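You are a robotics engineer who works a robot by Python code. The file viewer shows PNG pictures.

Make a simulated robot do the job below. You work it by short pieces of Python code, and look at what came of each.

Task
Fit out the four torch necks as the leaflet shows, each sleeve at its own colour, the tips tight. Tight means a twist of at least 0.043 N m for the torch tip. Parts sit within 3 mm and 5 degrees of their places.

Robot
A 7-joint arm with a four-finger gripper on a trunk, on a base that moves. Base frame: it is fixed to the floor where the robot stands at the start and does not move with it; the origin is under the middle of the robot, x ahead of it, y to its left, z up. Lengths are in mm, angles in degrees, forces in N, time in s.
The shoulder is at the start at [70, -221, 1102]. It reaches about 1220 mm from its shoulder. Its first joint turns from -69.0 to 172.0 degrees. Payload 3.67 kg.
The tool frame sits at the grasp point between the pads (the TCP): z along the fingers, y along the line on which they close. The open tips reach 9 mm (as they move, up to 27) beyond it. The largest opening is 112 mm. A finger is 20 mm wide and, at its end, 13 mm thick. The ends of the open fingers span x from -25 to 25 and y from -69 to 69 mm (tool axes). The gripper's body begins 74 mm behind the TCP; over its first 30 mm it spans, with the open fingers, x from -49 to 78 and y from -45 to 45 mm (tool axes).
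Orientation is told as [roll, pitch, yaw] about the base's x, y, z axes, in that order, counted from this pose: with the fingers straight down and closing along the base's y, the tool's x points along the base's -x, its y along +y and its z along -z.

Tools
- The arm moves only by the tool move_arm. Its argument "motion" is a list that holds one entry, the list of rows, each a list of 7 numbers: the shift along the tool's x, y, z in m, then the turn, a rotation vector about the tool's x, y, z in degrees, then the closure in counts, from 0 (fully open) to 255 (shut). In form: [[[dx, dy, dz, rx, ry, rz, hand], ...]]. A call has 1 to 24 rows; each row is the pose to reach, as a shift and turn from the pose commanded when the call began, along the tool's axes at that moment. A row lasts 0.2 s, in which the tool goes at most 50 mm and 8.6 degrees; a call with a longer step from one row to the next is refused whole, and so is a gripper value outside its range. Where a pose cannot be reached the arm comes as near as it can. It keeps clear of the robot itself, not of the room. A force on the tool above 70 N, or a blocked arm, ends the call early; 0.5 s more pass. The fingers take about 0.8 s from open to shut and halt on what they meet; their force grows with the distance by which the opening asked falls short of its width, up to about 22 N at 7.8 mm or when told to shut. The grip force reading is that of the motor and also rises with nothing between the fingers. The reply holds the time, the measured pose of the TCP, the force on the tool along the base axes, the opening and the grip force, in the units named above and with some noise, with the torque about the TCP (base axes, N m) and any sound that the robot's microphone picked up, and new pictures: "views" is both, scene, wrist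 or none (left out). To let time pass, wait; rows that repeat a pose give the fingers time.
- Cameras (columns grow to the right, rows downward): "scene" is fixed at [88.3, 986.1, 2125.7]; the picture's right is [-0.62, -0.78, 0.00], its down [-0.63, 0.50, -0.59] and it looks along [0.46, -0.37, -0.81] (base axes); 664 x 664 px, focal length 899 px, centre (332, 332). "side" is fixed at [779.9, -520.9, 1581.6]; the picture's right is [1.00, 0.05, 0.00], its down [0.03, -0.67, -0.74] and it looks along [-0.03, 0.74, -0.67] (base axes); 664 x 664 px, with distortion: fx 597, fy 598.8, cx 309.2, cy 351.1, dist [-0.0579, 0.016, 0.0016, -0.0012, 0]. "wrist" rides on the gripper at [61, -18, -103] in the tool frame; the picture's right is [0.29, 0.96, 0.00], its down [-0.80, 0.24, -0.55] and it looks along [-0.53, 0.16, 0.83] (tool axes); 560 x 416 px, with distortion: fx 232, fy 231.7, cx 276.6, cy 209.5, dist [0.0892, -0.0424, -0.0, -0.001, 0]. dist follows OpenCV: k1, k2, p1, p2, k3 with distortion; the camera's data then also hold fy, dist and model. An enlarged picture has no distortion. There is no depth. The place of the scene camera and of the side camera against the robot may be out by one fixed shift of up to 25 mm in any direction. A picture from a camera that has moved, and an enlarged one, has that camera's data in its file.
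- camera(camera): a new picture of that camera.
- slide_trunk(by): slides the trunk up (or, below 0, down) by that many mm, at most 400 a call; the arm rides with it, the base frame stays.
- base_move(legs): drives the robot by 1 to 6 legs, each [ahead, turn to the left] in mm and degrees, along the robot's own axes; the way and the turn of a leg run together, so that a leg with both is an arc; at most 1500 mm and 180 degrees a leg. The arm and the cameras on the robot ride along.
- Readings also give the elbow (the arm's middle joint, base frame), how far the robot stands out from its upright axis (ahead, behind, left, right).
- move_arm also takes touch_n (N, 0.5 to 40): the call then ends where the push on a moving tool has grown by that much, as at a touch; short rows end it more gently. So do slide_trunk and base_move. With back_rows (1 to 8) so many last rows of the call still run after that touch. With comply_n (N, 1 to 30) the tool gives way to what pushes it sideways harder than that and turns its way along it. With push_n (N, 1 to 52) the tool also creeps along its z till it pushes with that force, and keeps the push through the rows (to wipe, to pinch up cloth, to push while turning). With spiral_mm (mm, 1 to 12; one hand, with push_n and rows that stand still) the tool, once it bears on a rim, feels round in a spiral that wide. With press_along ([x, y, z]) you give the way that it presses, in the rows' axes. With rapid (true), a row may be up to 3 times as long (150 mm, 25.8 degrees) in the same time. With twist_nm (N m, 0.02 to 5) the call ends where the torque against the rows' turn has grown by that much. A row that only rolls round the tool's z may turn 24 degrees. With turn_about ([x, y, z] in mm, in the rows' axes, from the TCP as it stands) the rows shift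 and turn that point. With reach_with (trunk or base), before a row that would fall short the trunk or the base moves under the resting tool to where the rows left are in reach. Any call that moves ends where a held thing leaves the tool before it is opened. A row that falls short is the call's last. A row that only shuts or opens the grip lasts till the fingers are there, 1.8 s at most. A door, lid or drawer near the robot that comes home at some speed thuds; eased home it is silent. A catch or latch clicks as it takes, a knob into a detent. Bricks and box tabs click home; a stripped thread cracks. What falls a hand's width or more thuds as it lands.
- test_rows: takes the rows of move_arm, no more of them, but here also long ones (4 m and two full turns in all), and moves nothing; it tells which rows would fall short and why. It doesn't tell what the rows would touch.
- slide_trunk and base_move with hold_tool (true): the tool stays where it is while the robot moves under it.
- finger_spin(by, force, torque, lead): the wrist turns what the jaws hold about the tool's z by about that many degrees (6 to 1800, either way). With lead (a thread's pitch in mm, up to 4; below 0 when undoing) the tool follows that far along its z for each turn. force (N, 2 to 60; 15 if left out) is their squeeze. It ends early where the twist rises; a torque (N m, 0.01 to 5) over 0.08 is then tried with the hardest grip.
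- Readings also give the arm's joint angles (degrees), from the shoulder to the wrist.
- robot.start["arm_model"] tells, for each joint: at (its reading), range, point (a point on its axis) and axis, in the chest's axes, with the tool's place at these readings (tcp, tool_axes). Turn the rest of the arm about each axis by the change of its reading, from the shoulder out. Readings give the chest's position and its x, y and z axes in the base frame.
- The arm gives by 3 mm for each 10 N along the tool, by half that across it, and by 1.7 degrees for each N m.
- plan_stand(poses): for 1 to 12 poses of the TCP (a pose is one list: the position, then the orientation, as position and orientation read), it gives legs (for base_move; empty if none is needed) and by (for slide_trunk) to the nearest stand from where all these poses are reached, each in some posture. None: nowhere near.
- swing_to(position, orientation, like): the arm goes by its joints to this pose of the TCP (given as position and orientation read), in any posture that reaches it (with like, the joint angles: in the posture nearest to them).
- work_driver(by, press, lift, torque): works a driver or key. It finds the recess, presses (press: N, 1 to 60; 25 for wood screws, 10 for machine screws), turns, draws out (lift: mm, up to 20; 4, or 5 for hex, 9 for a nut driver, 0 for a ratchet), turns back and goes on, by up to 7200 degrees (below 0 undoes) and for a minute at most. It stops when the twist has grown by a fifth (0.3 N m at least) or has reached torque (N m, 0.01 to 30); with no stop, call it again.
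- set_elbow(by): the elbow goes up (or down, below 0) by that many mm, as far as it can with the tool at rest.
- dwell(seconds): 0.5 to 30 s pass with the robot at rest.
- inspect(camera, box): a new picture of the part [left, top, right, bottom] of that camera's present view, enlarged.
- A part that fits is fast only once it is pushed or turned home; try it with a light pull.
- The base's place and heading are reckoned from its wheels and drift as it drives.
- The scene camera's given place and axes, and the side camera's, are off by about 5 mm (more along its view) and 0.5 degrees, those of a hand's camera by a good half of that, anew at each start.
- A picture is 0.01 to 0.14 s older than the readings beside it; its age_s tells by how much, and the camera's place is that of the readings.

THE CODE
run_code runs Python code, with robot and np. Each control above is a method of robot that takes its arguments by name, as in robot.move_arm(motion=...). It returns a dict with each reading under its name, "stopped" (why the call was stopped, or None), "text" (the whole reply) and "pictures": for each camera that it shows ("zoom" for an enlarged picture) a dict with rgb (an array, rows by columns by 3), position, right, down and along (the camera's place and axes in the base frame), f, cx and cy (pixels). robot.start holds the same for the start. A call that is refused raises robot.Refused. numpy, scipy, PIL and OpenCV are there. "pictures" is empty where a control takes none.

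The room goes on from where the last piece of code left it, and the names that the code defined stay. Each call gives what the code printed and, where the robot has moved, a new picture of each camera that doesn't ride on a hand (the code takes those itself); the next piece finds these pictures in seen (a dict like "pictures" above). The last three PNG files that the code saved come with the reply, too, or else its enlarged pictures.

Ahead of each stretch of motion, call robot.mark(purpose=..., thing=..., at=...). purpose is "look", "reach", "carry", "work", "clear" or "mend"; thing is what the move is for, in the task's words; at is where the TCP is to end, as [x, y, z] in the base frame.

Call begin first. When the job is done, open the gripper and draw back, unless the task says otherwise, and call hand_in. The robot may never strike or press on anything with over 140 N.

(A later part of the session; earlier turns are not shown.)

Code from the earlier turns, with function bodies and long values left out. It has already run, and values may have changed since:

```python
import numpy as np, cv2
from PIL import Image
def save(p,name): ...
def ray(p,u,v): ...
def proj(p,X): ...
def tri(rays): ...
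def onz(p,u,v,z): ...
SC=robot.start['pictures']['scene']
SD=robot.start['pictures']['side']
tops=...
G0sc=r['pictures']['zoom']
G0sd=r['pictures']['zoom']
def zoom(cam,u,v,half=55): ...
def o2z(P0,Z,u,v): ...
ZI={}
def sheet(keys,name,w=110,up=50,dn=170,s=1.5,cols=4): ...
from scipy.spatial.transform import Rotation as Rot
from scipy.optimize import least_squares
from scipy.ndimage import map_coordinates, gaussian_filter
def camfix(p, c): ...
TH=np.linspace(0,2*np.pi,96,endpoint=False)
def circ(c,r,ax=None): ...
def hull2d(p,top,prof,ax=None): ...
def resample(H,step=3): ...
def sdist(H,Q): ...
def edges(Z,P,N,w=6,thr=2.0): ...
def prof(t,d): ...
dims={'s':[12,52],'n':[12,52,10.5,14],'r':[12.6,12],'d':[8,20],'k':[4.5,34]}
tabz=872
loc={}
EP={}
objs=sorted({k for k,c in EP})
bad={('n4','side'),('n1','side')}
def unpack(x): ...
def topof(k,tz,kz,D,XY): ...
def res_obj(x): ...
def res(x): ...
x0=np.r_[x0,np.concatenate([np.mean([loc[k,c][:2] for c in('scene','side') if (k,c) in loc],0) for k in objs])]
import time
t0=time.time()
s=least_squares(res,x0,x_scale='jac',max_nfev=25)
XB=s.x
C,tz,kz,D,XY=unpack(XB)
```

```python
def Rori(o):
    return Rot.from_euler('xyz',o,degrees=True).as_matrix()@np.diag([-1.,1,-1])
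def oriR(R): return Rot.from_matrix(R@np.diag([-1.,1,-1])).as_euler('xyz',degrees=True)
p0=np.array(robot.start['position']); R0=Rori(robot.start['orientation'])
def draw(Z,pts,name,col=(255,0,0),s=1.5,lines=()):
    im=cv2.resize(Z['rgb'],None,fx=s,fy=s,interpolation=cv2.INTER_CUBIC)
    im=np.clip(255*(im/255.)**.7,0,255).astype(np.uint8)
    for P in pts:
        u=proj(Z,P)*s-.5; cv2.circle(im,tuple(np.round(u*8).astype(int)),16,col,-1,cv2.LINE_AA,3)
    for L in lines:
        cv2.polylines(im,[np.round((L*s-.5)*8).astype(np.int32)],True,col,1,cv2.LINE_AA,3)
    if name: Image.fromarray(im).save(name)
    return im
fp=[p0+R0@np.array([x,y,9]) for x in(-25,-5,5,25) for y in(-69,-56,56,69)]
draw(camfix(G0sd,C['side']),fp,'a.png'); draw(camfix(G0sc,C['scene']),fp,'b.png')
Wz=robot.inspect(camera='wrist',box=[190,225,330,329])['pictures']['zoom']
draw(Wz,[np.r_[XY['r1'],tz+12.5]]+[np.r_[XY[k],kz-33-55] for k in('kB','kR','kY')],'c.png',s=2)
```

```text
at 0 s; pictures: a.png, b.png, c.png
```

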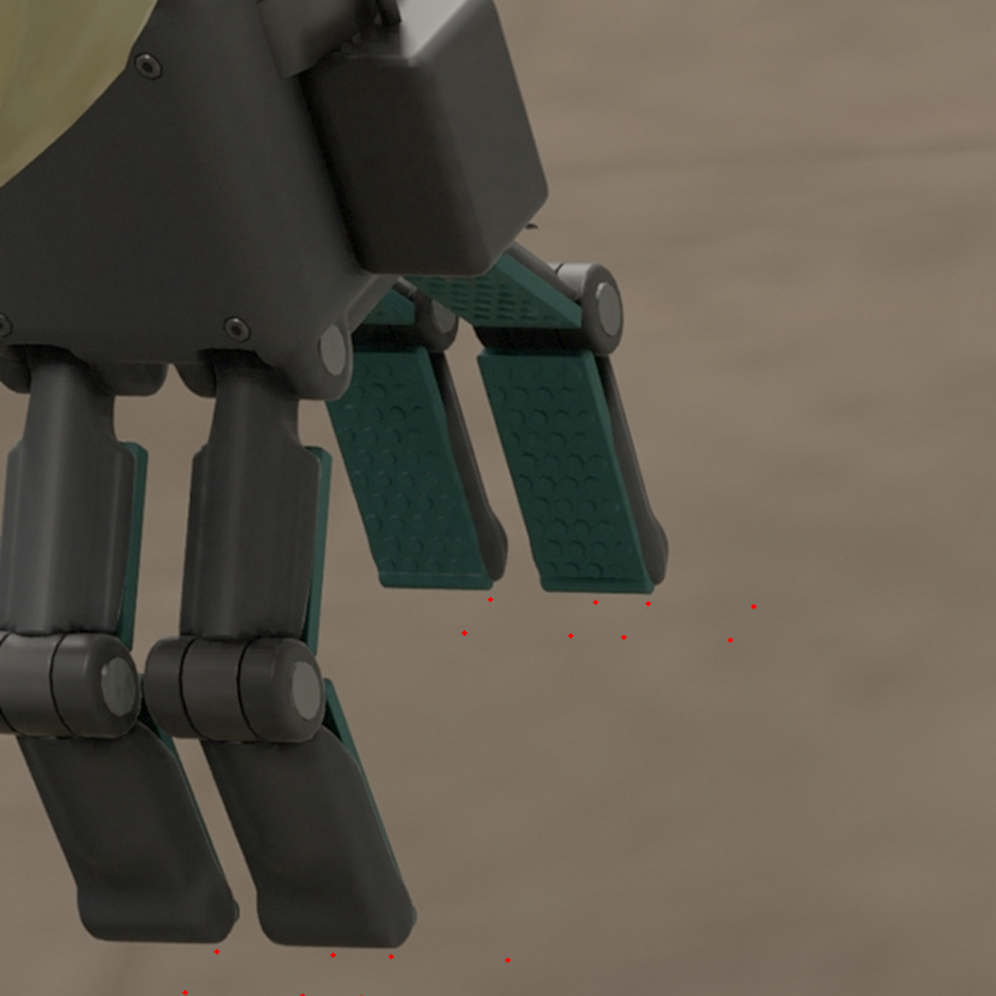

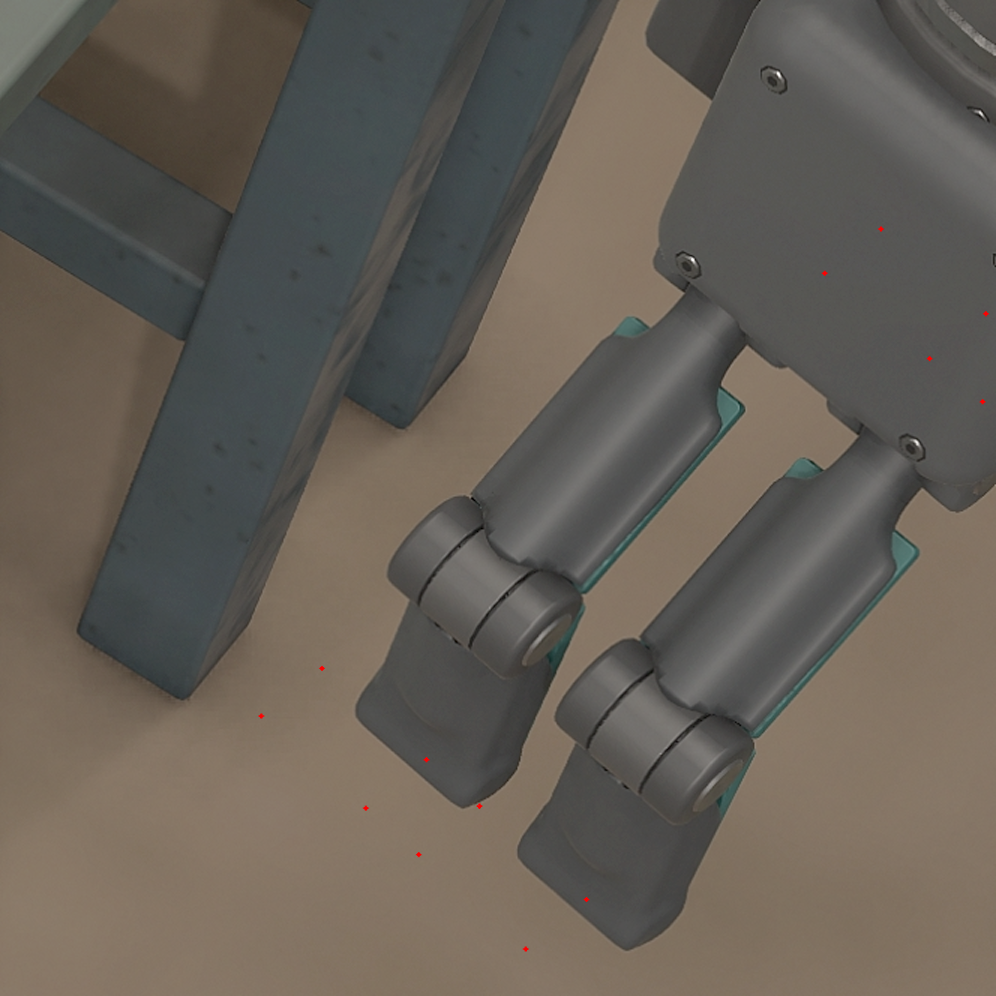

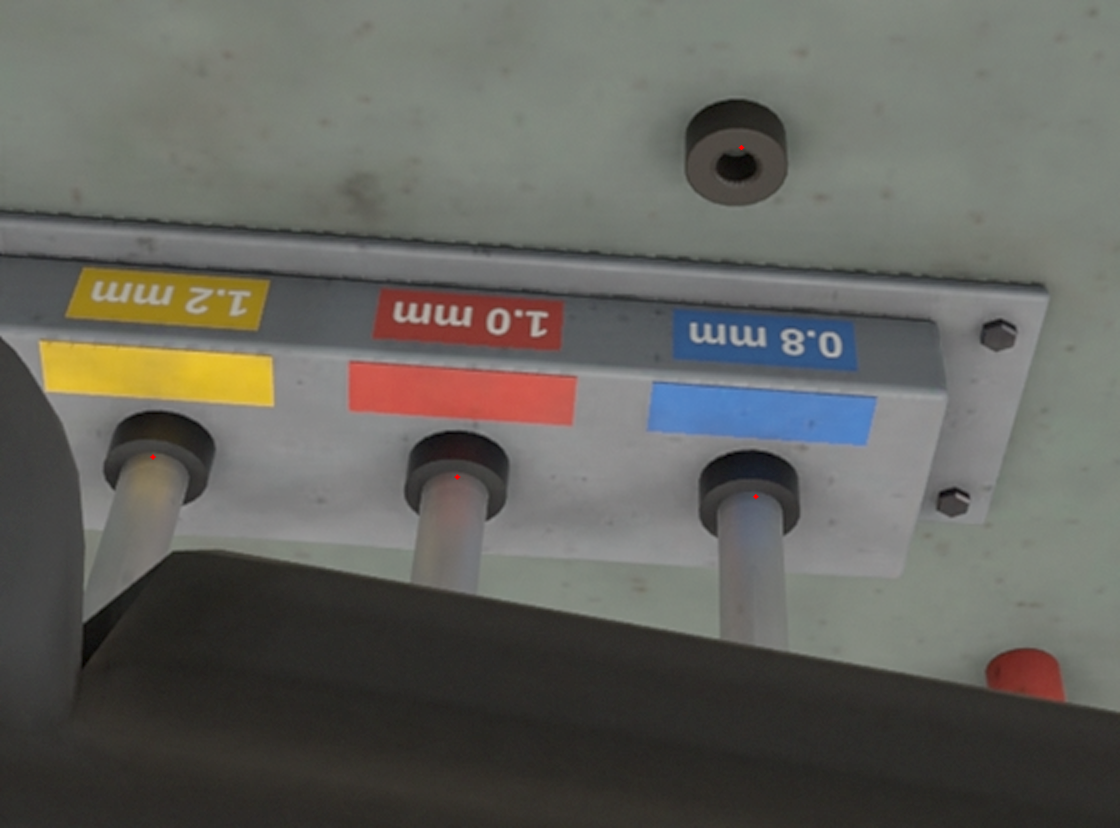

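```python
# tie observations: (picture, camera, uv, tool point, tcp, R, weight)
TIE=[]
for uv,x in (((381,586),25),((489,588),5),((541,590),-5),((650,592),-25)): TIE.append((G0sd,'side',np.array(uv)/1.5,p0+R0@np.array([x,56,9.]),.3))
for uv,x in (((157,941),15),((335,946),-15)): TIE.append((G0sd,'side',np.array(uv)/1.5,p0+R0@np.array([x,-67.5,8.]),.2))
for uv,x in (((412,760),-15),((573,901),15)): TIE.append((G0sc,'scene',np.array(uv)/1.5,p0+R0@np.array([x,68.5,5.5]),.3))
def res2(x):
    C,tz,kz,D,XY=unpack(x)
    a=np.concatenate([(proj(camfix(Z,C[c]),X)-uv)*w for Z,c,uv,X,w in TIE])
    w=(proj(Wz,np.r_[XY['r1'],tz+D['r'][1]])-np.array([737,167])/2)*0.1
    return np.r_[res_obj(x),a,w,(x[0:3]+x[6:9])/2/14*.5,(x[0:3]-x[6:9])/8*.5,x[3:6]/.4*.5,x[9:12]/.4*.5,(np.linalg.norm(XY['kB']-XY['kG'])-240)*2]
s=least_squares(res2,XB,x_scale='jac',max_nfev=12); XB=s.x
C,tz,kz,D,XY=unpack(XB); print(C,tz,kz,D,np.sqrt(np.mean(res_obj(XB)**2))); print(s.fun[-31:])
for k in objs: print(k,XY[k])
sc=camfix(SC,C['scene']); sd=camfix(SD,C['side'])
LF={}
for n,a,b in (('bn',(292.5,320),(375.5,294)),('tn',(215.5,168),(469,170)),('tf',(-1,333),(405,91)),('bf',(109,484),(337,198))):
    LF[n]=tri([ray(sc,*a),ray(sd,*b)]); print(n,LF[n])
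print('foot',onz(sd,465,290,tz),onz(sc,32,413,tz))
print('front edge',onz(sd,199,660,tz),onz(sd,196,187,tz),onz(sc,262,662,tz),onz(sc,660,190,tz))
print('back edge',onz(sd,590,368,tz),onz(sd,482,220,tz),onz(sc,421,25,tz),onz(sc,240,175,tz))
```

```text
{'scene': array([ 14.05,   3.15, -14.25,   0.47,   0.34,  -0.45]), 'side': array([ 8.52,  0.34, -9.91,  0.07, -0.2 , -0.16])} 848.506341372026 981.6530520938325 {'s': array([12.42, 54.65]), 'n': array([11.91, 49.89,  8.34, 13.01]), 'r': array([13.4 , 12.44]), 'd': array([ 8.08, 20.49]), 'k': array([ 4.83, 33.04])} 0.44205155785486405
[-0.1   0.2  -0.2   0.32  0.16  0.18 -0.09  0.31 -0.51 -0.44 -0.43 -0.48 -0.54 -0.18 -0.14 -0.06 -0.34 -0.58  0.4   0.06 -0.43  0.35  0.18 -0.27  0.59  0.43
 -0.57  0.09 -0.25 -0.2   0.06]
d1 [626.59  67.91]
d2 [734.44 856.18]
d3 [1009.09  424.58]
d4 [1150.67  387.34]
kB [690.34 392.16]
kG [735.21 156.36]
kR [705.35 313.61]
kY [720.37 234.87]
n1 [666.8  663.53]
n2 [963.86 349.71]
n3 [1135.7   117.41]
n4 [816.85 924.07]
r1 [600.6  360.75]
r2 [868.99 151.69]
r3 [1106.16  -48.48]
r4 [1086.34  657.06]
sB [745.82  -1.16]
sG [599.88 821.7 ]
sR [796.39 522.09]
sY [1008.32  289.81]
bn (array([879.95, 457.32, 850.38]), [3.284027407957921, 3.28402740795787])
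tn (array([1029.38,  480.33, 1112.46]), [0.12271919994047041, 0.12271919994093622])
tf (array([ 950.34,  893.56, 1111.87]), [1.0457444156968196, 1.0457444156969284])
bf (array([803.12, 868.29, 849.56]), [1.5436472476836691, 1.5436472476840664])
foot [1068.69  486.19  848.51] [994.82 900.45 848.51]
front edge [ 651.69 -256.83  848.51] [431.15 912.31 848.51] [440.51 843.67 848.51] [ 676.36 -293.15  848.51]
back edge [1259.02  262.59  848.51] [1155.09  778.1   848.51] [1361.56 -286.41  848.51] [1227.2   319.4   848.51]
at 0 s; pictures: none, as the robot has not moved
```

```python
AM=robot.start['arm_model']
AP=np.array(AM['point']); AA=np.array(AM['axis']); AA/=np.linalg.norm(AA,axis=1)[:,None]; AT=np.array(AM['at']); RG=np.array(AM['range'])
T0=np.array(AM['tcp']); TR0=np.array(AM['tool_axes']).T
def rod(a,t):
    K=np.array([[0,-a[2],a[1]],[a[2],0,-a[0]],[-a[1],a[0],0]]); return np.eye(3)+np.sin(t)*K+(1-np.cos(t))*K@K
def fk(q):
    R=np.eye(3); t=np.zeros(3); pts=[]; axs=[]
    for i in range(7):
        pts.append(R@AP[i]+t); axs.append(R@AA[i])
        Ri=rod(AA[i],np.radians(q[i]-AT[i])); t=R@(AP[i]-Ri@AP[i])+t; R=R@Ri
    return R@T0+t,R@TR0,np.array(pts),np.array(axs)
def ik(p,R,q0,n=60,mid=0.0):
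    q=np.array(q0,float)
    for it in range(n):
        P,Q,pts,axs=fk(q)
        e=np.r_[(p-P)/300,Rot.from_matrix(R@Q.T).as_rotvec()]
        if np.linalg.norm(e)<1e-4 and (mid==0 or it>25): break
        J=np.vstack([np.cross(axs,P-pts).T/300,axs.T])
        Ji=J.T@np.linalg.inv(J@J.T+1e-3*np.eye(6)); dq=Ji@e
        if mid and it<25:
            z=(q-RG.mean(1))/(np.ptp(RG,axis=1)/2); dq+=(np.eye(7)-np.linalg.pinv(J)@J)@(-mid*z**5)
        dq*=min(1,0.4/np.abs(dq).max()); q=np.clip(q+np.degrees(dq),RG[:,0],RG[:,1])
    return q,np.linalg.norm(e)
def Rz(a): return rod([0,0,1.],np.radians(a))
TIPS={}
for k in ('t1','t2','t3','t4'):
    i=int(k[1])-1
    a=np.array([(162,103),(482,99),(806,99),(1124,102)][i])-[320*i,0]; b=np.array([(149,591),(472,599),(795,600),(1114,596)][i])-[320*i,480]
    rs=[]
    for cam,uv in (('scene',a),('side',b)):
        Z,c=ZI[k,cam]; rs.append(ray(camfix(Z,C[cam]),*(np.round(c)+uv/4-[40,25])))
    TIPS[k],e=tri(rs); print(k,TIPS[k],e)
PO={k:np.r_[XY[k],890 if k[0]!='k' else 1000] for k in objs}; PO.update({k:v+[0,0,10] for k,v in TIPS.items()})
U=np.array([*(XY['kB']-XY['kG'])[::-1]*[1,-1],0]); U/=np.linalg.norm(U); V=np.cross([0,0,1],U); print(U,np.degrees(np.arctan2(U[1],U[0])))
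def evalstand(x,y,h,dz,yaw=11,show=False):
    ch=np.array([x,y,1102.5+dz]); out=[]
    for k,p in PO.items():
        q,e=ik(Rz(-h)@(p-ch),Rz(-h)@Rori([0,0,yaw]),[60,40,20,80,0,50,0],mid=.15)
        m=np.min(np.minimum(q-RG[:,0],RG[:,1]-q)); pts=fk(q)[2]
        if show: print(k,q.round(),round(e,3),(Rz(h)@pts[3]+ch).round())
        out.append((m if e<1e-2 else -100*e,k))
    return sorted(out)[:3]
for st in [(170,330,30,150),(200,280,45,150),(200,280,60,150),(200,280,60,250),(180,250,90,150),(170,400,11,150)]:
    print(st,round(U[:2]@st[:2]),evalstand(*st))
```

```text
t1 [697.51 -19.41 886.8 ] [0.13438452480457774, 0.13438452480453392]
t2 [706.88 -68.53 886.71] [0.10802444381524617, 0.10802444381550358]
t3 [ 716.16 -117.62  886.9 ] [0.07177144870559903, 0.07177144870557191]
t4 [ 725.52 -166.72  886.9 ] [0.04165508182554121, 0.04165508182538993]
[0.98 0.19 0.  ] 10.773151880824864
(170, 330, 30, 150) 229 [(np.float64(-25.241959209824362), 'd1'), (np.float64(-16.676373941107254), 'r1'), (np.float64(0.6194635092403757), 'kY')]
(200, 280, 45, 150) 249 [(np.float64(-55.961611808347755), 'd1'), (np.float64(-41.261583009913004), 'r1'), (np.float64(-32.66364631917848), 'kY')]
(200, 280, 60, 150) 249 [(np.float64(-69.41059683608486), 'r1'), (np.float64(-49.62388602881745), 'kR'), (np.float64(-48.026830777752124), 'kY')]
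(200, 280, 60, 250) 249 [(np.float64(-34.50763452393652), 'kR'), (np.float64(-33.09532293555916), 'kY'), (np.float64(-29.921665683014137), 'r1')]
(180, 250, 90, 150) 224 [(np.float64(-77.44300780825338), 'r1'), (np.float64(-48.77831707640051), 'kR'), (np.float64(-43.87936317607848), 'kB')]
(170, 400, 11, 150) 242 [(np.float64(0.7440956893163673), 'r1'), (np.float64(1.7933229556233528), 'd1'), (np.float64(2.2185007690462406), 'sR')]
at 0 s; pictures: none, as the robot has not moved
```

```python
poses=[[*map(float,PO[k]),0,0,11] for k in ('r4','n4','sG','d4','n3','r3','t4','d1','r1','kB','kG','sR')]
print(robot.plan_stand(poses=poses)['text'])
S0=AP[1]; 
def wrap(a): return (a+180)%360-180
# analytic-ish: q4 from distance, shoulder by swivel, wrist by euler
q4s=np.linspace(2,144,143); qz=np.array([0,0,0,0,0,0,0.])
WL=np.array([fk([0,0,0,a,0,0,0])[2][5] for a in q4s])-S0; dW=np.linalg.norm(WL,axis=1)
Pz,Qz,ptz,axz=fk(qz); print(ptz,axz,Qz,dW[[0,10,20,60,100,142]])
```

```text
legs: [[0.0, 63.4], [503.1, 0.0], [0.0, -63.4]]
by: 200.0
[[   69.8   -136.1      0.1 ]
 [   69.79  -221.4      0.11]
 [   69.81  -221.46  -155.96]
 [   33.29  -221.5   -519.93]
 [   69.87  -221.5   -673.53]
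 [   69.89  -221.48  -999.95]
 [   69.88  -221.49 -1054.95]] [[ 0. -1.  0.]
 [-1. -0. -0.]
 [ 0. -0. -1.]
 [-0.  1. -0.]
 [ 0. -0. -1.]
 [-0. -1.  0.]
 [ 0. -0. -1.]] [[-1.  0.  0.]
 [ 0.  1. -0.]
 [-0. -0. -1.]] [1001.17 1002.22  995.66  895.11  686.88  380.48]
at 0 s; pictures: scene, side
```

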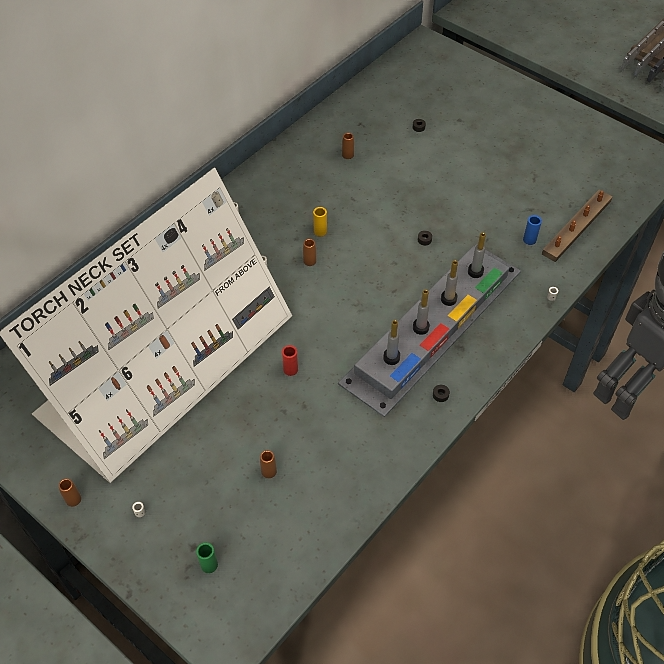

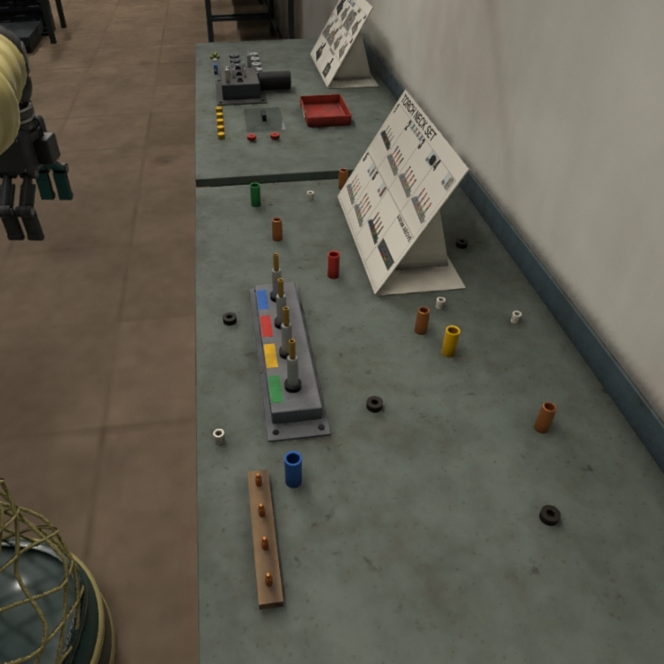

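```python
def Ry(a): return rod([0,1.,0],np.radians(a))
E0=ptz[3]-S0
def ika(p,R,sw):
    # chest frame; sw=0 elbow straight up, + toward the right
    w=p-R[:,2]*221.5-S0; d=np.linalg.norm(w)
    if d>dW[6] or d<dW[-1]: return None
    q4=np.interp(-d,-dW[6:],q4s[6:]); wl=np.array([np.interp(q4,q4s,WL[:,i]) for i in range(3)])
    a=wl/np.linalg.norm(wl); b=E0-a*(a@E0); b/=np.linalg.norm(b)
    A=w/d; up=np.array([0,0,1.])-A*A[2]; up/=np.linalg.norm(up); rt=np.cross(A,up)
    B=np.cos(np.radians(sw))*up+np.sin(np.radians(sw))*rt
    Rs=np.c_[A,B,np.cross(A,B)]@np.c_[a,b,np.cross(a,b)].T
    e=-Rot.from_matrix(Rs).as_euler('YXZ',degrees=True); sols=[]
    Rw=(Rs@Ry(-q4*SG4)).T@R@Qz.T
    f=-Rot.from_matrix(Rw).as_euler('ZYZ',degrees=True)
    if f[1]<0: f=np.array([f[0]+180,-f[1],f[2]+180])
    for s in (e,np.array([e[0]+180,180-e[1],e[2]+180])):
        q=wrap(np.r_[s,q4,f]); sols.append(q)
    m=[np.min(np.minimum(q-RG[:,0],RG[:,1]-q)[:6]) for q in sols]
    i=int(np.argmax(m)); return sols[i],m[i],S0+Rs@E0,w+S0
SG4=1
import warnings; warnings.filterwarnings('ignore')
for SG4 in (1,-1):
    r=ika(T0,TR0,75); print(r, fk(r[0])[0])
```

```text
(array([115.45,  -1.87, 102.19, 112.47,  69.61,  70.87,  75.62]), np.float64(21.134315326388645), array([ 534.79, -168.78,  229.82]), array([345.08, 273.34, 246.6 ])) [450.64 408.78 106.75]
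(array([115.45,  -1.87, 102.19, 112.47, 117.68,  89.97, -62.92]), np.float64(21.134315326388645), array([ 534.79, -168.78,  229.82]), array([345.08, 273.34, 246.6 ])) [345.   273.35  25.1 ]
at 0 s; pictures: none, as the robot has not moved
```

```python
SG4=-1
def segdist(a,b,c,d):
    t=np.linspace(0,1,40)[:,None]; P=a+t*(b-a); e=d-c; s=np.clip((P-c)@e/(e@e),0,1)[:,None]
    return np.linalg.norm(P-(c+s*e),axis=1).min()
def table(x,y,h,dz,keys,yaw=11,sws=range(-30,100,10)):
    ch=np.array([x,y,1102.5+dz]); print('stand',x,y,h,dz,'u',round(U[:2]@[x,y]))
    print('   ',' '.join('%4d'%s for s in sws))
    for k in keys:
        row=[];cl=[]
        for sw in sws:
            r=ika(Rz(-h)@(PO[k]-ch),Rz(-h)@Rori([0,0,yaw]),sw)
            row.append('   -' if r is None else '%4d'%r[1])
            if r is not None: cl.append('%4d'%segdist(Rz(h)@r[2]+ch,Rz(h)@r[3]+ch,LF['tn'][0],LF['tf'][0]))
        print(k,'',' '.join(row), '' if r is None else 'q4 %d'%r[0][3])
        if k=='r4': print('clr',' '.join(cl))
ks=('r4','n4','sG','d4','r3','t4','d1','r1','kB','kG')
for st in [(200,450,0,200),(170,500,11,250),(170,400,30,250),(200,350,45,250),(200,300,60,280)]:
    table(*st,ks)
```

```text
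stand 200 450 0 200 u 281
     -30  -20  -10    0   10   20   30   40   50   60   70   80   90
r4   -15  -11   -8  -15   -3    3    7   10   12   15   17   18   19 q4 48
clr   43   46   47   49   49   49   47   45   42   38   33   27   20
n4   -40  -35  -30  -26  -21  -17  -13  -10   -7   -4   -2    0    0 q4 59
sG   -41  -36  -30  -25  -19  -14  -10   -5   -1    2    5    8   10 q4 99
d4     0    4   -2  -15   -3    9   21   29   33   36   38   39   35 q4 56
r3    22   10   -2  -15   -2   10   22   33   44   50   45   40   35 q4 60
t4    33   33   17  -15   17   28   25   21   17   11    0   28   13 q4 110
d1     6    6    6    6    6    6    6    6    6    6    6    6   -8 q4 137
r1   -21  -12   -3    2    2    2    2    2    2    2    2    2    2 q4 141
kB   -15   -7    1  -15    9    9    9    9    9    9    9    9    9 q4 134
kG     3   11   12  -15   12   12   12   12   12   12   12   12   12 q4 131
stand 170 500 11 250 u 260
     -30  -20  -10    0   10   20   30   40   50   60   70   80   90
r4    -3    1   -2  -15   -2   10   22   26   30   33   35   36   37 q4 56
clr   52   55   57   58   58   58   56   54   51   46   40   34   26
n4   -29  -24  -18  -15   -8   -3    1    5    9   13   15   17   19 q4 70
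sG   -38  -31  -24  -17  -10   -4    1    7   12   17   21   24   27 q4 106
d4    14   11   -2  -15   -2   11   23   35   45   52   48   43   38 q4 58
r3    22    9   -2  -15   -2    9   21   33   43   51   47   42   38 q4 53
t4    41   36   15  -15   15   20   10   10   23   41   41   40   35 q4 102
d1    12   12   12   12   12   12   12   12    7   12   12   12   12 q4 131
r1    -4    3    3    3    3    3    3    3    3    3    3    3    3 q4 140
kB    -5    3    7    7    7    7    7    7    7    7    7    7    7 q4 136
kG    14   14   14  -15   14   14   14   14   14   14   14   14  -16 q4 129
stand 170 400 30 250 u 242
     -30  -20  -10    0   10   20   30   40   50   60   70   80   90
r4     9   12   -1  -15   -1   12   25   37   47   50   49   43   38 q4 64
clr   57   60   62   64   64   65   64   62   59   54   48   39   30
n4   -17  -11   -6  -15    0    9   14   18   22   26   28   30   31 q4 69
sG   -30  -22  -15  -15   -1    5   12   18   23   28   32   35   36 q4 103
d4    26   14    0  -15    0   14   28   39   50   55   49   43   37 q4 71
r3    28   15    0  -15    0   15   28   40   50   56   50   16   -7 q4 71
t4    30   30   23  -15   26   28   29   28   27   24   20   16   12 q4 113
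d1     4    4    4    4    4    4    4    4    4    4    4    4    4 q4 139
r1     -    -    -    -    -    -    -    -    -    -    -    -    - 
kB     1    2    2    2    2    2    2    2    2    2    2    2    2 q4 141
kG     5    5    5    5    5    5    5    1    5    5    5    5    5 q4 138
stand 200 350 45 250 u 262
     -30  -20  -10    0   10   20   30   40   50   60   70   80   90
r4    18   16    1  -15    1   16   30   42   52   56   50   44   37 q4 76
clr   63   67   70   71   73   73   73   71   69   64   58   48   35
n4    -7   -1    1  -15    1   16   26   31   36   40   43   44   37 q4 76
sG   -22  -15   -7  -15    7   14   21   27   33   37   37   37   36 q4 106
d4    34   20    3  -15    3   20   34   46   56   58   51   44   27 q4 83
r3    34   20    3  -15    3   13   17   28   45   44   42   38   34 q4 83
t4    24   24   24  -15   22   18   15   11    7    2   -1   -5   -9 q4 119
d1     -    -    -    -    -    -    -    -    -    -    -    -    - 
r1     -    -    -    -    -    -    -    -    -    -    -    -    - 
kB     -    -    -    -    -    -    -    -    -    -    -    -    - 
kG     -    -    -    -    -    -    -    -    -    -    -    -    - 
stand 200 300 60 280 u 253
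     -30  -20  -10    0   10   20   30   40   50   60   70   80   90
r4    32   19    2  -15    2   19   33   45   55   58   52   45   36 q4 78
clr   66   70   73   74   76   76   76   75   73   69   63   54   41
n4     5   11    2  -15    2   19   33   45   50   54   52   45   39 q4 77
sG   -11   -4    3  -15   18   26   33   37   37   37   37   37   37 q4 106
d4    38   23    5  -15    5   23   38   41   43   58   39  -10   -3 q4 85
r3    37   23    5  -15    4   23   36   34   32   29   25   22   18 q4 84
t4    25   25   25  -13   14    8    2   -2   -8  -13  -18  -16   -8 q4 118
d1     0    0    0    0    0    0    0    0    0   -7  -14  -13   -7 q4 143
r1     -    -    -    -    -    -    -    -    -    -    -    -    - 
kB     -    -    -    -    -    -    -    -    -    -    -    -    - 
kG     -    -    -    -    -    -    -    -    -    -    -    -    -
at 0 s; pictures: none, as the robot has not moved
```

```python
Z=camfix(robot.inspect(camera='side',box=[0,0,250,250])['pictures']['zoom'],C['side'])
draw(Z,[p0+[0,0,h] for h in (0,74,104,166,221)],'a.png',lines=[proj(Z,circ(p0+[0,0,h],r)) for h,r in((130,50),(221,50))])
Z=camfix(robot.inspect(camera='scene',box=[464,220,664,420])['pictures']['zoom'],C['scene'])
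draw(Z,[p0+[0,0,h] for h in (0,74,104,166,221)],'b.png',lines=[proj(Z,circ(p0+[0,0,h],r)) for h,r in((130,50),(221,50))])
def stand_from_sh(u,v,h): 
    s=u*U+v*V-Rz(h)@S0; return round(s[0]),round(s[1]),h
for u,v,h in [(340,280,30),(340,280,45),(350,300,20)]:
    table(*stand_from_sh(u,v,h),270,ks+('d3',))
```

```text
stand 111 495 30 270 u 202
     -30  -20  -10    0   10   20   30   40   50   60   70   80   90
r4    17   11   -1  -15   -1   11   24   36   46   54   49   44   39 q4 59
clr   56   58   60   61   61   61   59   57   54   49   43   36   28
n4   -11   -5    0  -15    1   17   23   27   32   36   39   41   38 q4 75
sG   -23  -16   -8  -15    7   14   21   28   34   34   34   34   34 q4 109
d4    24   11   -1  -15   -2   11   24   35   46   54   49   44   39 q4 58
r3    20    8   -3  -15   -3    8   20   31   42   44   44   31   12 q4 46
t4    47   32   11  -15   11   32   34   33   31   29   25   21   18 q4 96
d1    16   16   16   16   16   16   16   16   16   16   16   16   13 q4 127
r1     3    3    3    3    3    3    3    3    3    3    3    3    3 q4 140
kB     7    7    7    7    7    7    7    7    7    7    7    7    1 q4 136
kG    16   16   16  -15   16    8    9   14   16   16   16   16   16 q4 127
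d3    25   24    5  -15    5   24   38   50   57   57   52   45   38 q4 86
stand 76 446 45 270 u 158
     -30  -20  -10    0   10   20   30   40   50   60   70   80   90
r4    24   11   -1  -15   -1   11   24   36   46   54   49   44   39 q4 59
clr   56   58   60   61   61   61   59   57   54   49   43   36   28
n4     3    8    1  -15    1   17   31   42   47   51   51   45   38 q4 75
sG   -10   -3    4  -15   20   28   34   34   34   34   34   34   34 q4 109
d4    24   11   -1  -15   -2   11   24   35   46   54   49   44   28 q4 58
r3    20    8   -3  -15   -3    8   20   31   42    8    0    3    2 q4 46
t4    31   31   11  -15   11   27   24   21   17   14   10    7    3 q4 96
d1    16   16   16   16   16   16   16   16   16   14    9    4    0 q4 127
r1     4    4    4    4    4    4    4    4    4    4    4    4    4 q4 139
kB     7    7    7    7    7    7    7    7    0    3    7    7    7 q4 136
kG    16   16   16  -15   14   16   16   16   16   16   16   16   16 q4 127
d3    38   24    5  -15    5   24   38   50   57   57   52   39   11 q4 86
stand 146 544 20 270 u 245
     -30  -20  -10    0   10   20   30   40   50   60   70   80   90
r4     8   12   -1  -15   -1   12   25   37   45   48   50   44   39 q4 62
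clr   58   60   62   63   63   63   61   59   55   50   44   36   28
n4   -20  -14   -8  -15    2    9   14   19   24   28   31   33   35 q4 79
sG   -31  -23  -15  -15    0    6   13   19   25   31   31   31   31 q4 112
d4    24   11   -1  -15   -1   11   24   36   46   54   49   44   39 q4 60
r3    20    8   -3  -15   -3    8   20   31   42   43   43   43   29 q4 45
t4    45   30   10  -15   10   24   34   39   39   38   34   31   26 q4 94
d1    17   17   17   17   17   15   17   17   17   17   17   17   17 q4 126
r1     3    3    3    3    3    3    3    3    3    3    3    3    3 q4 140
kB     6    6    6    6    6    6    6    6    6    6    6    6    6 q4 137
kG    17   17   17  -15   17   16    9    1    4   16   17   17   17 q4 126
d3    17   23    6  -15    6   25   39   51   55   55   52   45   38 q4 88
at 0 s; pictures: a.png, b.png
```

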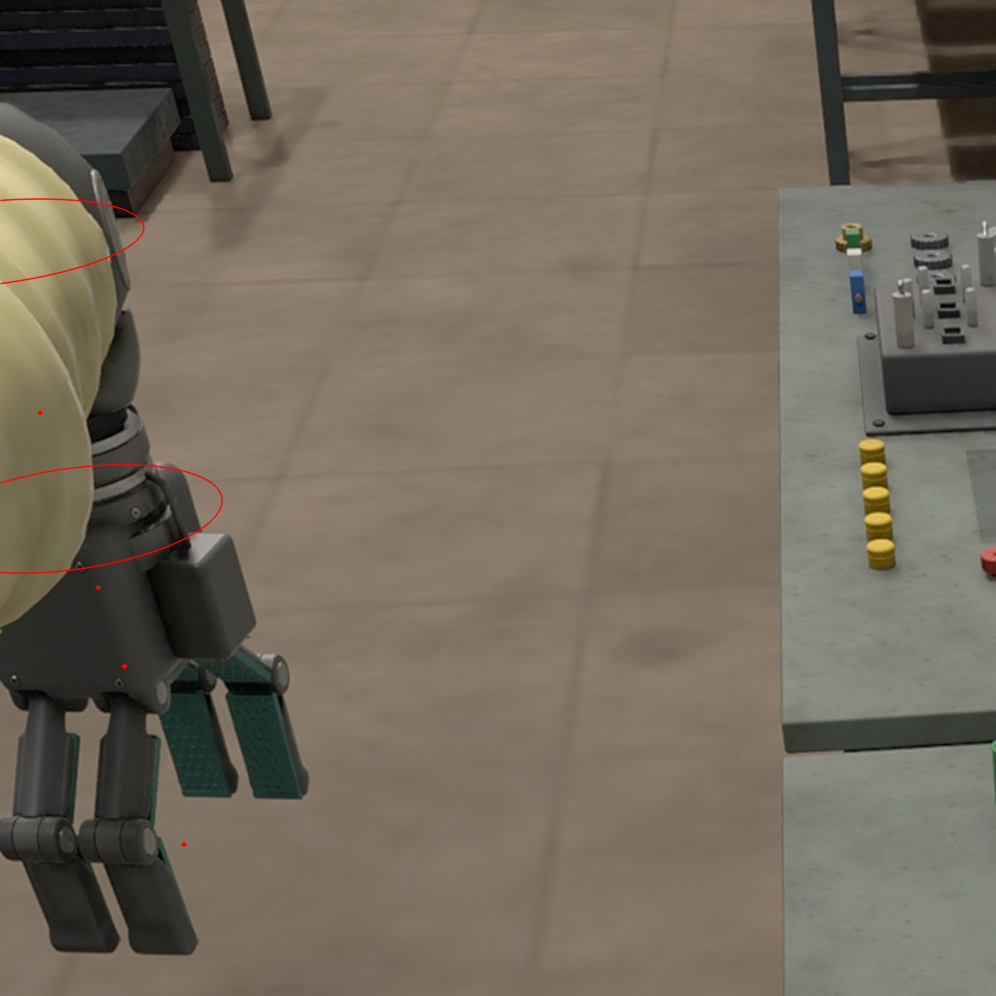

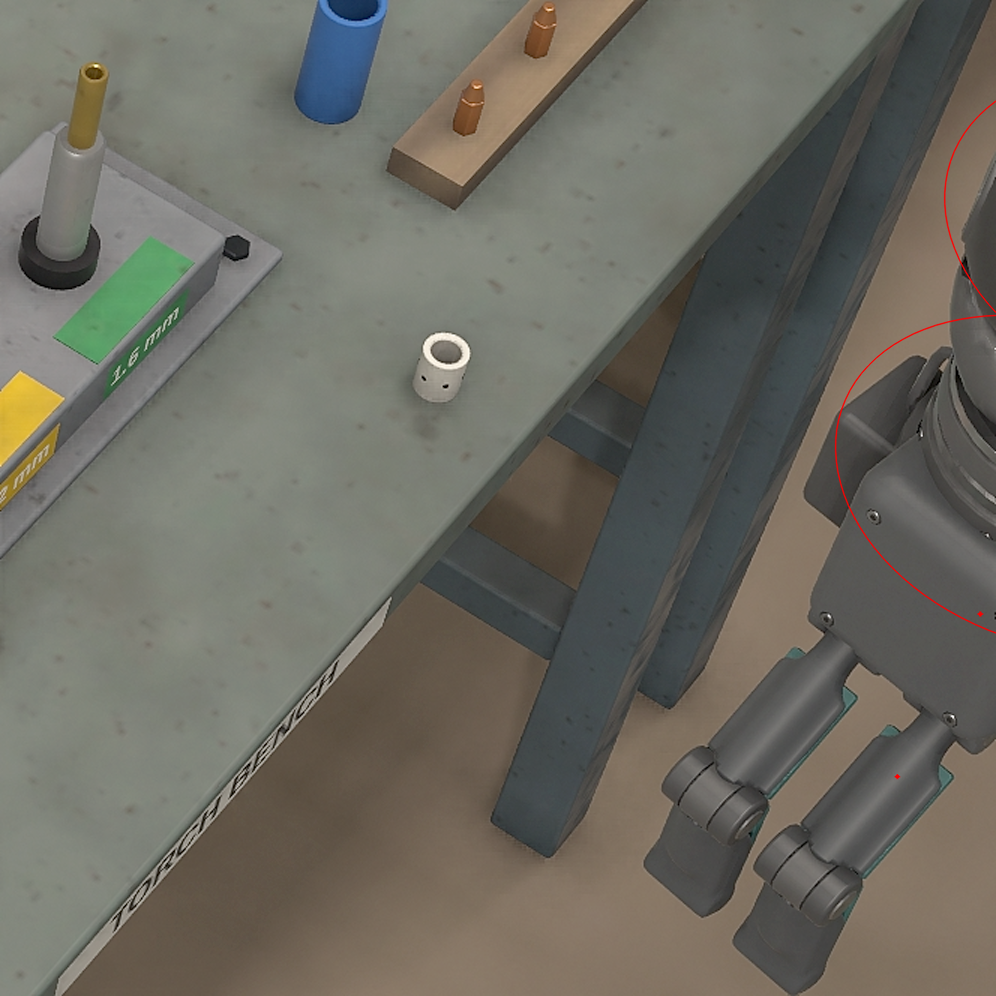

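```python
t0=time.time()
for i in range(5):
    r=robot.camera(camera='wrist'); w=r['pictures']['wrist']; print(w['position'],np.array(w['along']).tolist(),w['age_s'])
print(time.time()-t0,r['text'])
for i in range(2): print(robot.test_rows(motion=[[[0,0,0.01,0,0,0,0]]])['text'])
table(*stand_from_sh(325,270,35),270,ks+('d3','sB','kY'))
```

```text
[ 284.   254.6 1231. ] [0.5304, 0.1595, -0.8326] 0.092
[ 284.   254.6 1231. ] [0.5304, 0.1595, -0.8326] 0.092
[ 284.   254.6 1231. ] [0.5304, 0.1595, -0.8326] 0.092
[ 284.   254.6 1231. ] [0.5304, 0.1595, -0.8326] 0.092
[ 284.   254.6 1231. ] [0.5304, 0.1595, -0.8326] 0.092
3.1404213905334473 taken
every row is in reach
every row is in reach
stand 85 467 35 270 u 171
     -30  -20  -10    0   10   20   30   40   50   60   70   80   90
r4    22   10   -2  -15   -2   10   23   34   45   53   49   44   39 q4 55
clr   53   55   57   58   59   58   56   54   51   46   41   34   27
n4    -5    0    0  -15    0   15   27   31   36   39   42   44   39 q4 72
sG   -19  -11   -3  -15   11   19   26   32   36   36   36   36   36 q4 107
d4    22   10   -2  -15   -2   10   22   34   45   52   48   44   39 q4 54
r3    20    8   -3  -15   -3    8   20   31   41   42   42   22    4 q4 44
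t4    44   32   11  -15   11   32   32   31   28   25   22   18   14 q4 97
d1    16   16   16   16   16   16   16   16   16   16   16   16   11 q4 127
r1     5    5    5    5    5    5    5    5    5    5    5    5    5 q4 138
kB     9    9    9    9    9    9    9    9    9    9    9    9   -9 q4 134
kG    17   17   17  -15   14   11   14   17   17   17   17   17   17 q4 126
d3    30   22    4  -15    4   22   36   48   58   59   52   45   36 q4 84
sB    33   33   33  -15   22   29   33   33   33   33   29   25   20 q4 110
kY    13   13   13  -15   13   13    6    5   12   13   13   13   13 q4 130
at 0 s; pictures: scene, side
```

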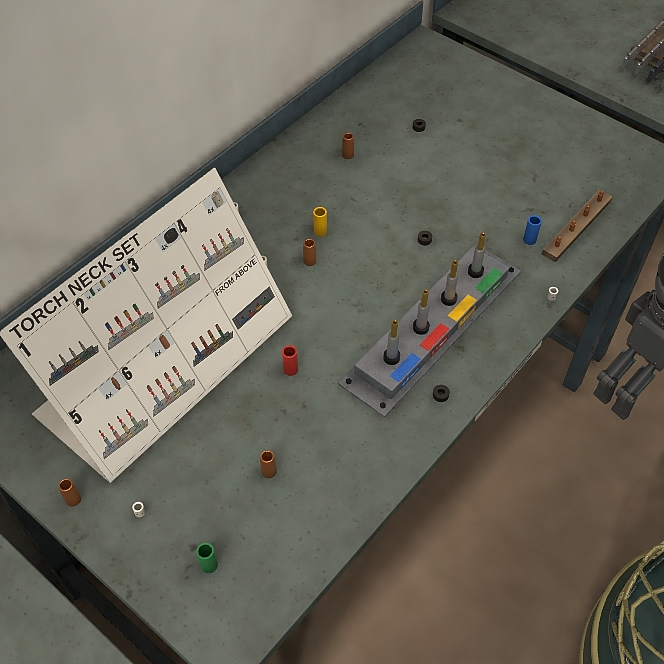

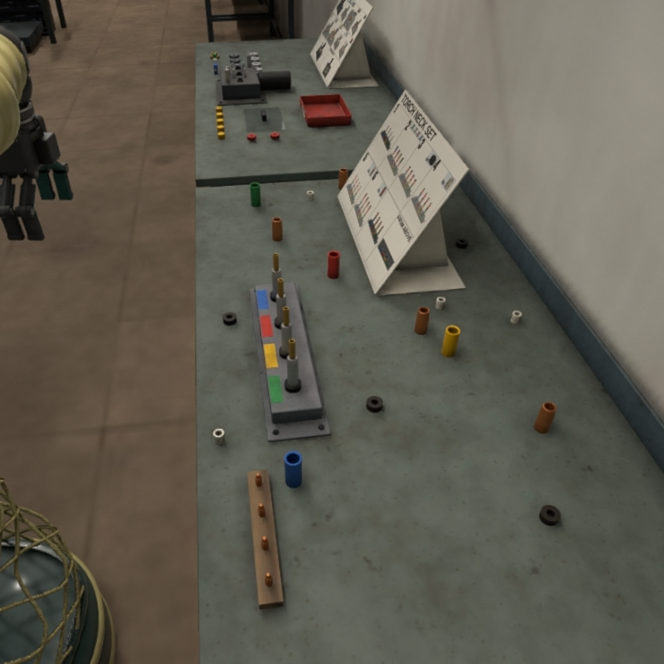

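```python
w=robot.start['pictures']['wrist']
def camR(w):
    A=np.array([w['right'],w['down'],w['along']],float).T; u_,_,vt=np.linalg.svd(A); return u_@vt
RT0=np.diag([-1.,1,-1]); PT0=np.array([345.1,273.1,1127.7])
MR=RT0.T@camR(w); MP=RT0.T@(np.array(w['position'])-PT0); print(MP)
def pose_of(w):
    R=camR(w)@MR.T; return np.array(w['position'])-R@MP,R
def pose():
    return pose_of(robot.camera(camera='wrist')['pictures']['wrist'])
def rep(r):
    print({k:r.get(k) for k in ('t','stopped','position','orientation','force','ft_torque','grip_width','finger_force','joint angles','elbow')})
    ex=[l for l in r['text'].split('\n') if not l.startswith(('t:','position','orientation','force:','ft_torque','grip_width','finger_force','joint angles','elbow','trunk travel','robot x','stands out','chest'))]
    if ex: print('  >>',ex)
robot.mark(purpose='reach',thing='green sleeve',at=[600,822,905])
r=robot.base_move(legs=[[0,88],[338,0],[150,-53]]); print(r['text'])
if not r['stopped']:
    r=robot.slide_trunk(by=270); print(r['text'])
p,R=pose(); print(p,oriR(R))
```

```text
[  61.1  -18.5 -103.3]
t: 8.5
position: [223.2, 880.0, 1126.2]
orientation: [0.0, 0.0, 34.4]
force: [0.2, -0.1, -0.2]
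ft_torque: [-0.02, -0.01, -0.02]
grip_width: 111.8
finger_force: 0.1
joint angles: [124.0, -0.5, 95.8, 112.5, 123.5, 81.9, -67.7]
elbow: [603.9, 591.4, 1397.3]
trunk travel left (down, up): [-550.0, 290.0]
robot x, y, heading: [89.7, 462.6, 34.3]
stands out: [595.0, 280.0, 351.0, 300.0]
chest position: [90.3, 459.3, 1101.3]
chest axes: [[0.8266, 0.5628, -0.0003], [-0.5628, 0.8266, 0.0002], [0.0004, 0.0001, 1.0]]
t: 12.3
position: [221.1, 879.8, 1396.2]
orientation: [0.0, 0.0, 34.4]
force: [0.2, 0.8, -0.2]
ft_torque: [0.01, 0.02, 0.01]
grip_width: 111.8
finger_force: 0.0
joint angles: [124.0, -0.5, 95.9, 112.4, 123.6, 82.0, -67.7]
elbow: [604.0, 590.2, 1663.2]
trunk travel left (down, up): [-820.0, 20.0]
robot x, y, heading: [89.5, 462.5, 34.4]
stands out: [595.0, 280.0, 351.0, 300.0]
chest position: [89.3, 459.2, 1369.6]
chest axes: [[0.8265, 0.5629, -0.0002], [-0.5629, 0.8265, 0.0004], [0.0004, -0.0002, 1.0]]
[ 222.28  879.44 1396.78] [ 0.1  -0.04 34.21]
at 12 s; pictures: scene, side
```

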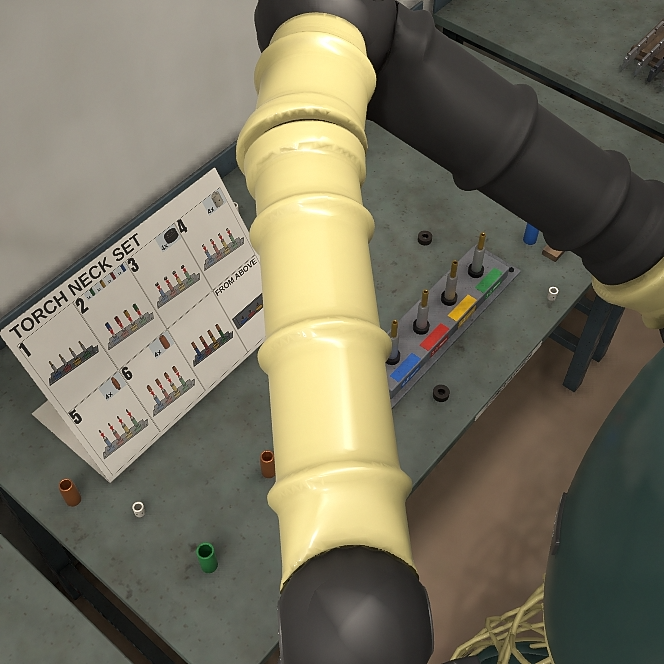

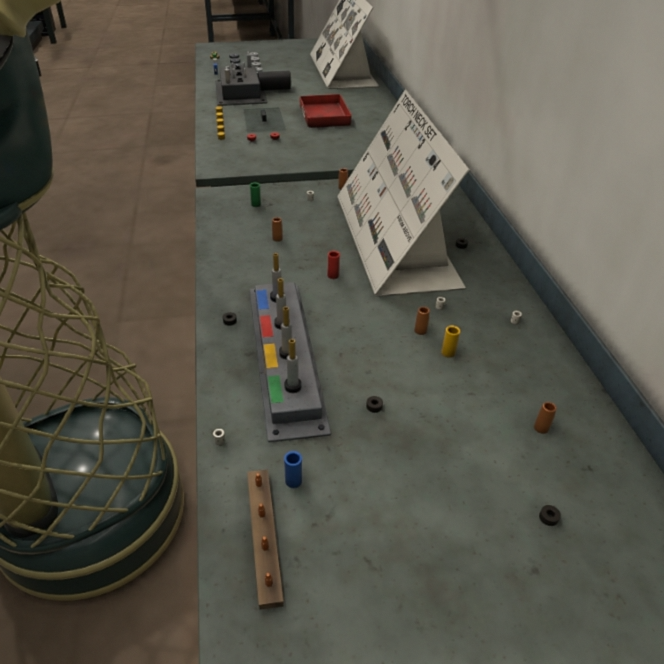

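```python
from scipy.spatial.transform import Slerp
ST={'hand':0}
LOG=[]
def path(pts,rad):
    pts=[np.array(p,float) for p in pts]; out=[pts[0]]
    for i in range(1,len(pts)-1):
        a,b,c=pts[i-1],pts[i],pts[i+1]; l1=np.linalg.norm(a-b); l2=np.linalg.norm(c-b)
        rr=rad[i-1] if hasattr(rad,'__len__') else rad
        r1=min(rr,l1*(1 if i==1 else .5)); r2=min(rr,l2*(1 if i==len(pts)-2 else .5))
        s=b+(a-b)/l1*r1; e=b+(c-b)/l2*r2
        for t in np.linspace(0,1,15): out.append((1-t)**2*s+2*t*(1-t)*b+t*t*e)
    out.append(pts[-1]); out=np.array(out)
    s=np.r_[0,np.cumsum(np.linalg.norm(np.diff(out,axis=0),axis=1))]
    return out,s
def plan(p,R,wps,R1=None,hand=None,vmax=48,rad=50,rspan=(0,1),hspan=(0,1),a0=16,a1=12,nmin=1):
    R1=R if R1 is None else R1; hand=ST['hand'] if hand is None else hand
    P,s=path([p]+list(wps),rad); L=s[-1]; rv=Rot.from_matrix(R.T@R1).as_rotvec(); ang=np.degrees(np.linalg.norm(rv))
    for n in range(nmin,60):
        i=np.arange(n); v=np.minimum(np.minimum(a0*(i+1),a1*(n-i)),vmax).astype(float)
        if v.sum()<L: continue
        f=np.cumsum(v)/v.sum(); g=np.clip((f-rspan[0])/(rspan[1]-rspan[0]),0,1)
        if np.diff(np.r_[0,g]).max()*ang<=8.3: break
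    h=np.clip((f-hspan[0])/(hspan[1]-hspan[0]),0,1); out=[]
    for fi,gi,hi in zip(f,g,h):
        X=np.array([np.interp(fi*L,s,P[:,j]) for j in range(3)])
        out.append((X,R@Rot.from_rotvec(rv*gi).as_matrix(),int(round(ST['hand']+(hand-ST['hand'])*hi))))
    return out
def rows_of(p,R,seq):
    return [[*map(float,R.T@(X-p)/1000),*map(float,Rot.from_matrix(R.T@Q).as_rotvec(degrees=True)),h] for X,Q,h in seq]
def run(seq,base=None,quiet=False,**kw):
    p,R=base if base is not None else ST['cmd']
    while seq:
        part,seq=seq[:24],seq[24:]
        r=robot.move_arm(motion=[rows_of(p,R,part)],views='wrist',**kw)
        p,R=part[-1][:2]; ST['hand']=part[-1][2]; ST['cmd']=(p,R); ST['r']=r
        ST['meas']=pose_of(r['pictures']['wrist']); LOG.append((p,R,ST['meas'],r['position'],r['orientation'],r['joint angles'],r['stopped']))
        if r['stopped']: ST['cmd']=ST['meas']; break
    if not quiet:
        rep(r); print('  cmd',p,'campose',ST['meas'][0],oriR(ST['meas'][1]))
    return r
def go(wps,R1=None,hand=None,test=True,mv={},**kw):
    p,R=ST['cmd']; seq=plan(p,R,wps,R1,hand,**kw)
    if test:
        t=robot.test_rows(motion=[rows_of(p,R,seq[::-1][::(len(seq)+23)//24][::-1])])['text']
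        if not t.startswith('every row'): print('TEST',t); raise RuntimeError('unreachable')
    return run(seq,**mv)
ST['cmd']=(np.array([222.2,879.7,1396.6]),Rori([0,0,34.35]))
YAW=10.8; RD=Rori([0,0,YAW])
robot.mark(purpose='reach',thing='green sleeve',at=[600,822,905])
r=go([[*XY['sG'],1090],[*XY['sG'],975]],RD,hand=130,rad=100,rspan=(0,.8),hspan=(0,.7))
save(r['pictures']['wrist'],'a.png')
```

```text
{'t': 15.8, 'stopped': None, 'position': [600.6, 820.8, 974.7], 'orientation': [0.2, 0.0, 10.7], 'force': [-0.5, 0.2, 0.3], 'ft_torque': [0.0, 0.01, 0.01], 'grip_width': 55.0, 'finger_force': 0.1, 'joint angles': [97.6, 24.6, 60.0, 111.1, 86.8, 62.4, -71.0], 'elbow': [777.6, 433.1, 1419.6]}
  >> ["joints allow a turn about the tool's z of: [240.0, -100.0]"]
  cmd [599.88 821.7  975.  ] campose [600.37 820.13 974.37] [ 0.13 -0.02 10.56]
at 16 s; pictures: scene, side, a.png
```

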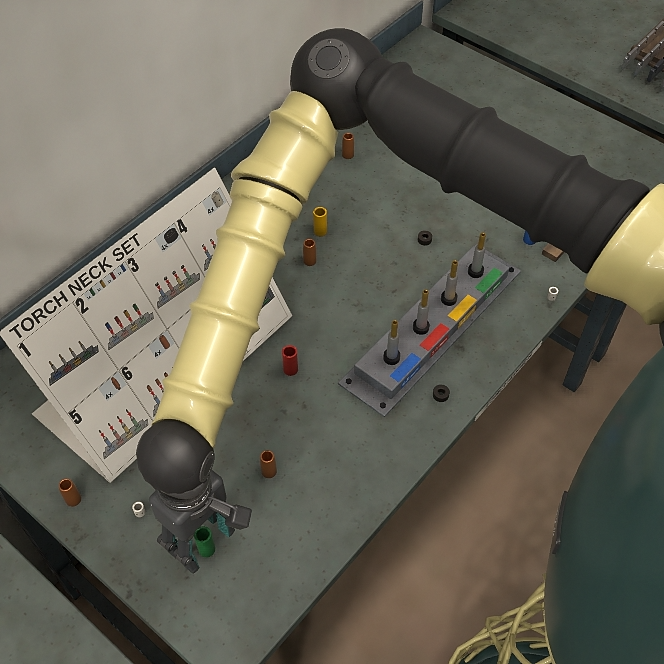

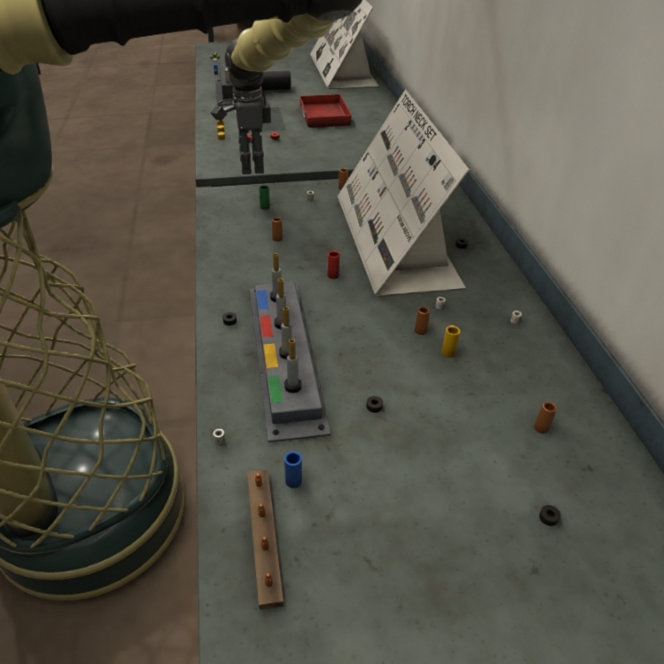

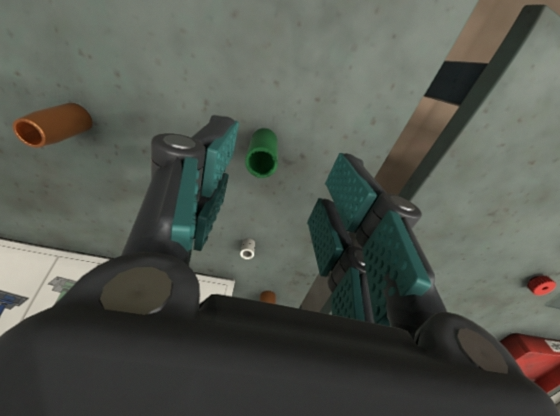

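```python
def zat(cam,X,half=55):
    P0=camfix(SC if cam=='scene' else SD,C[cam]); u=proj(P0,X)
    Z=zoom(cam,u[0],u[1],half); Q=camfix(Z,C[cam]); Q['raw']=Z; return Q
Za=zat('scene',np.array([605,822,935])); Zb=zat('side',np.array([605,822,935]))
Zw=zoom('wrist',280,185,110)
p,R=ST['meas']
fp=[p+R@np.array([x,y,24]) for x in(-25,-5,5,25) for y in(-27.5,27.5)]
draw(Za,fp+[np.r_[XY['sG'],tz+54.65]],'a.png');draw(Zb,fp+[np.r_[XY['sG'],tz+54.65]],'b.png');draw(Zw,fp,'c.png',s=2)
print(Zw['f'],Zw['position'])
```

```text
595.2 [ 543.8  790.5 1077.7]
at 16 s; pictures: a.png, b.png, c.png
```

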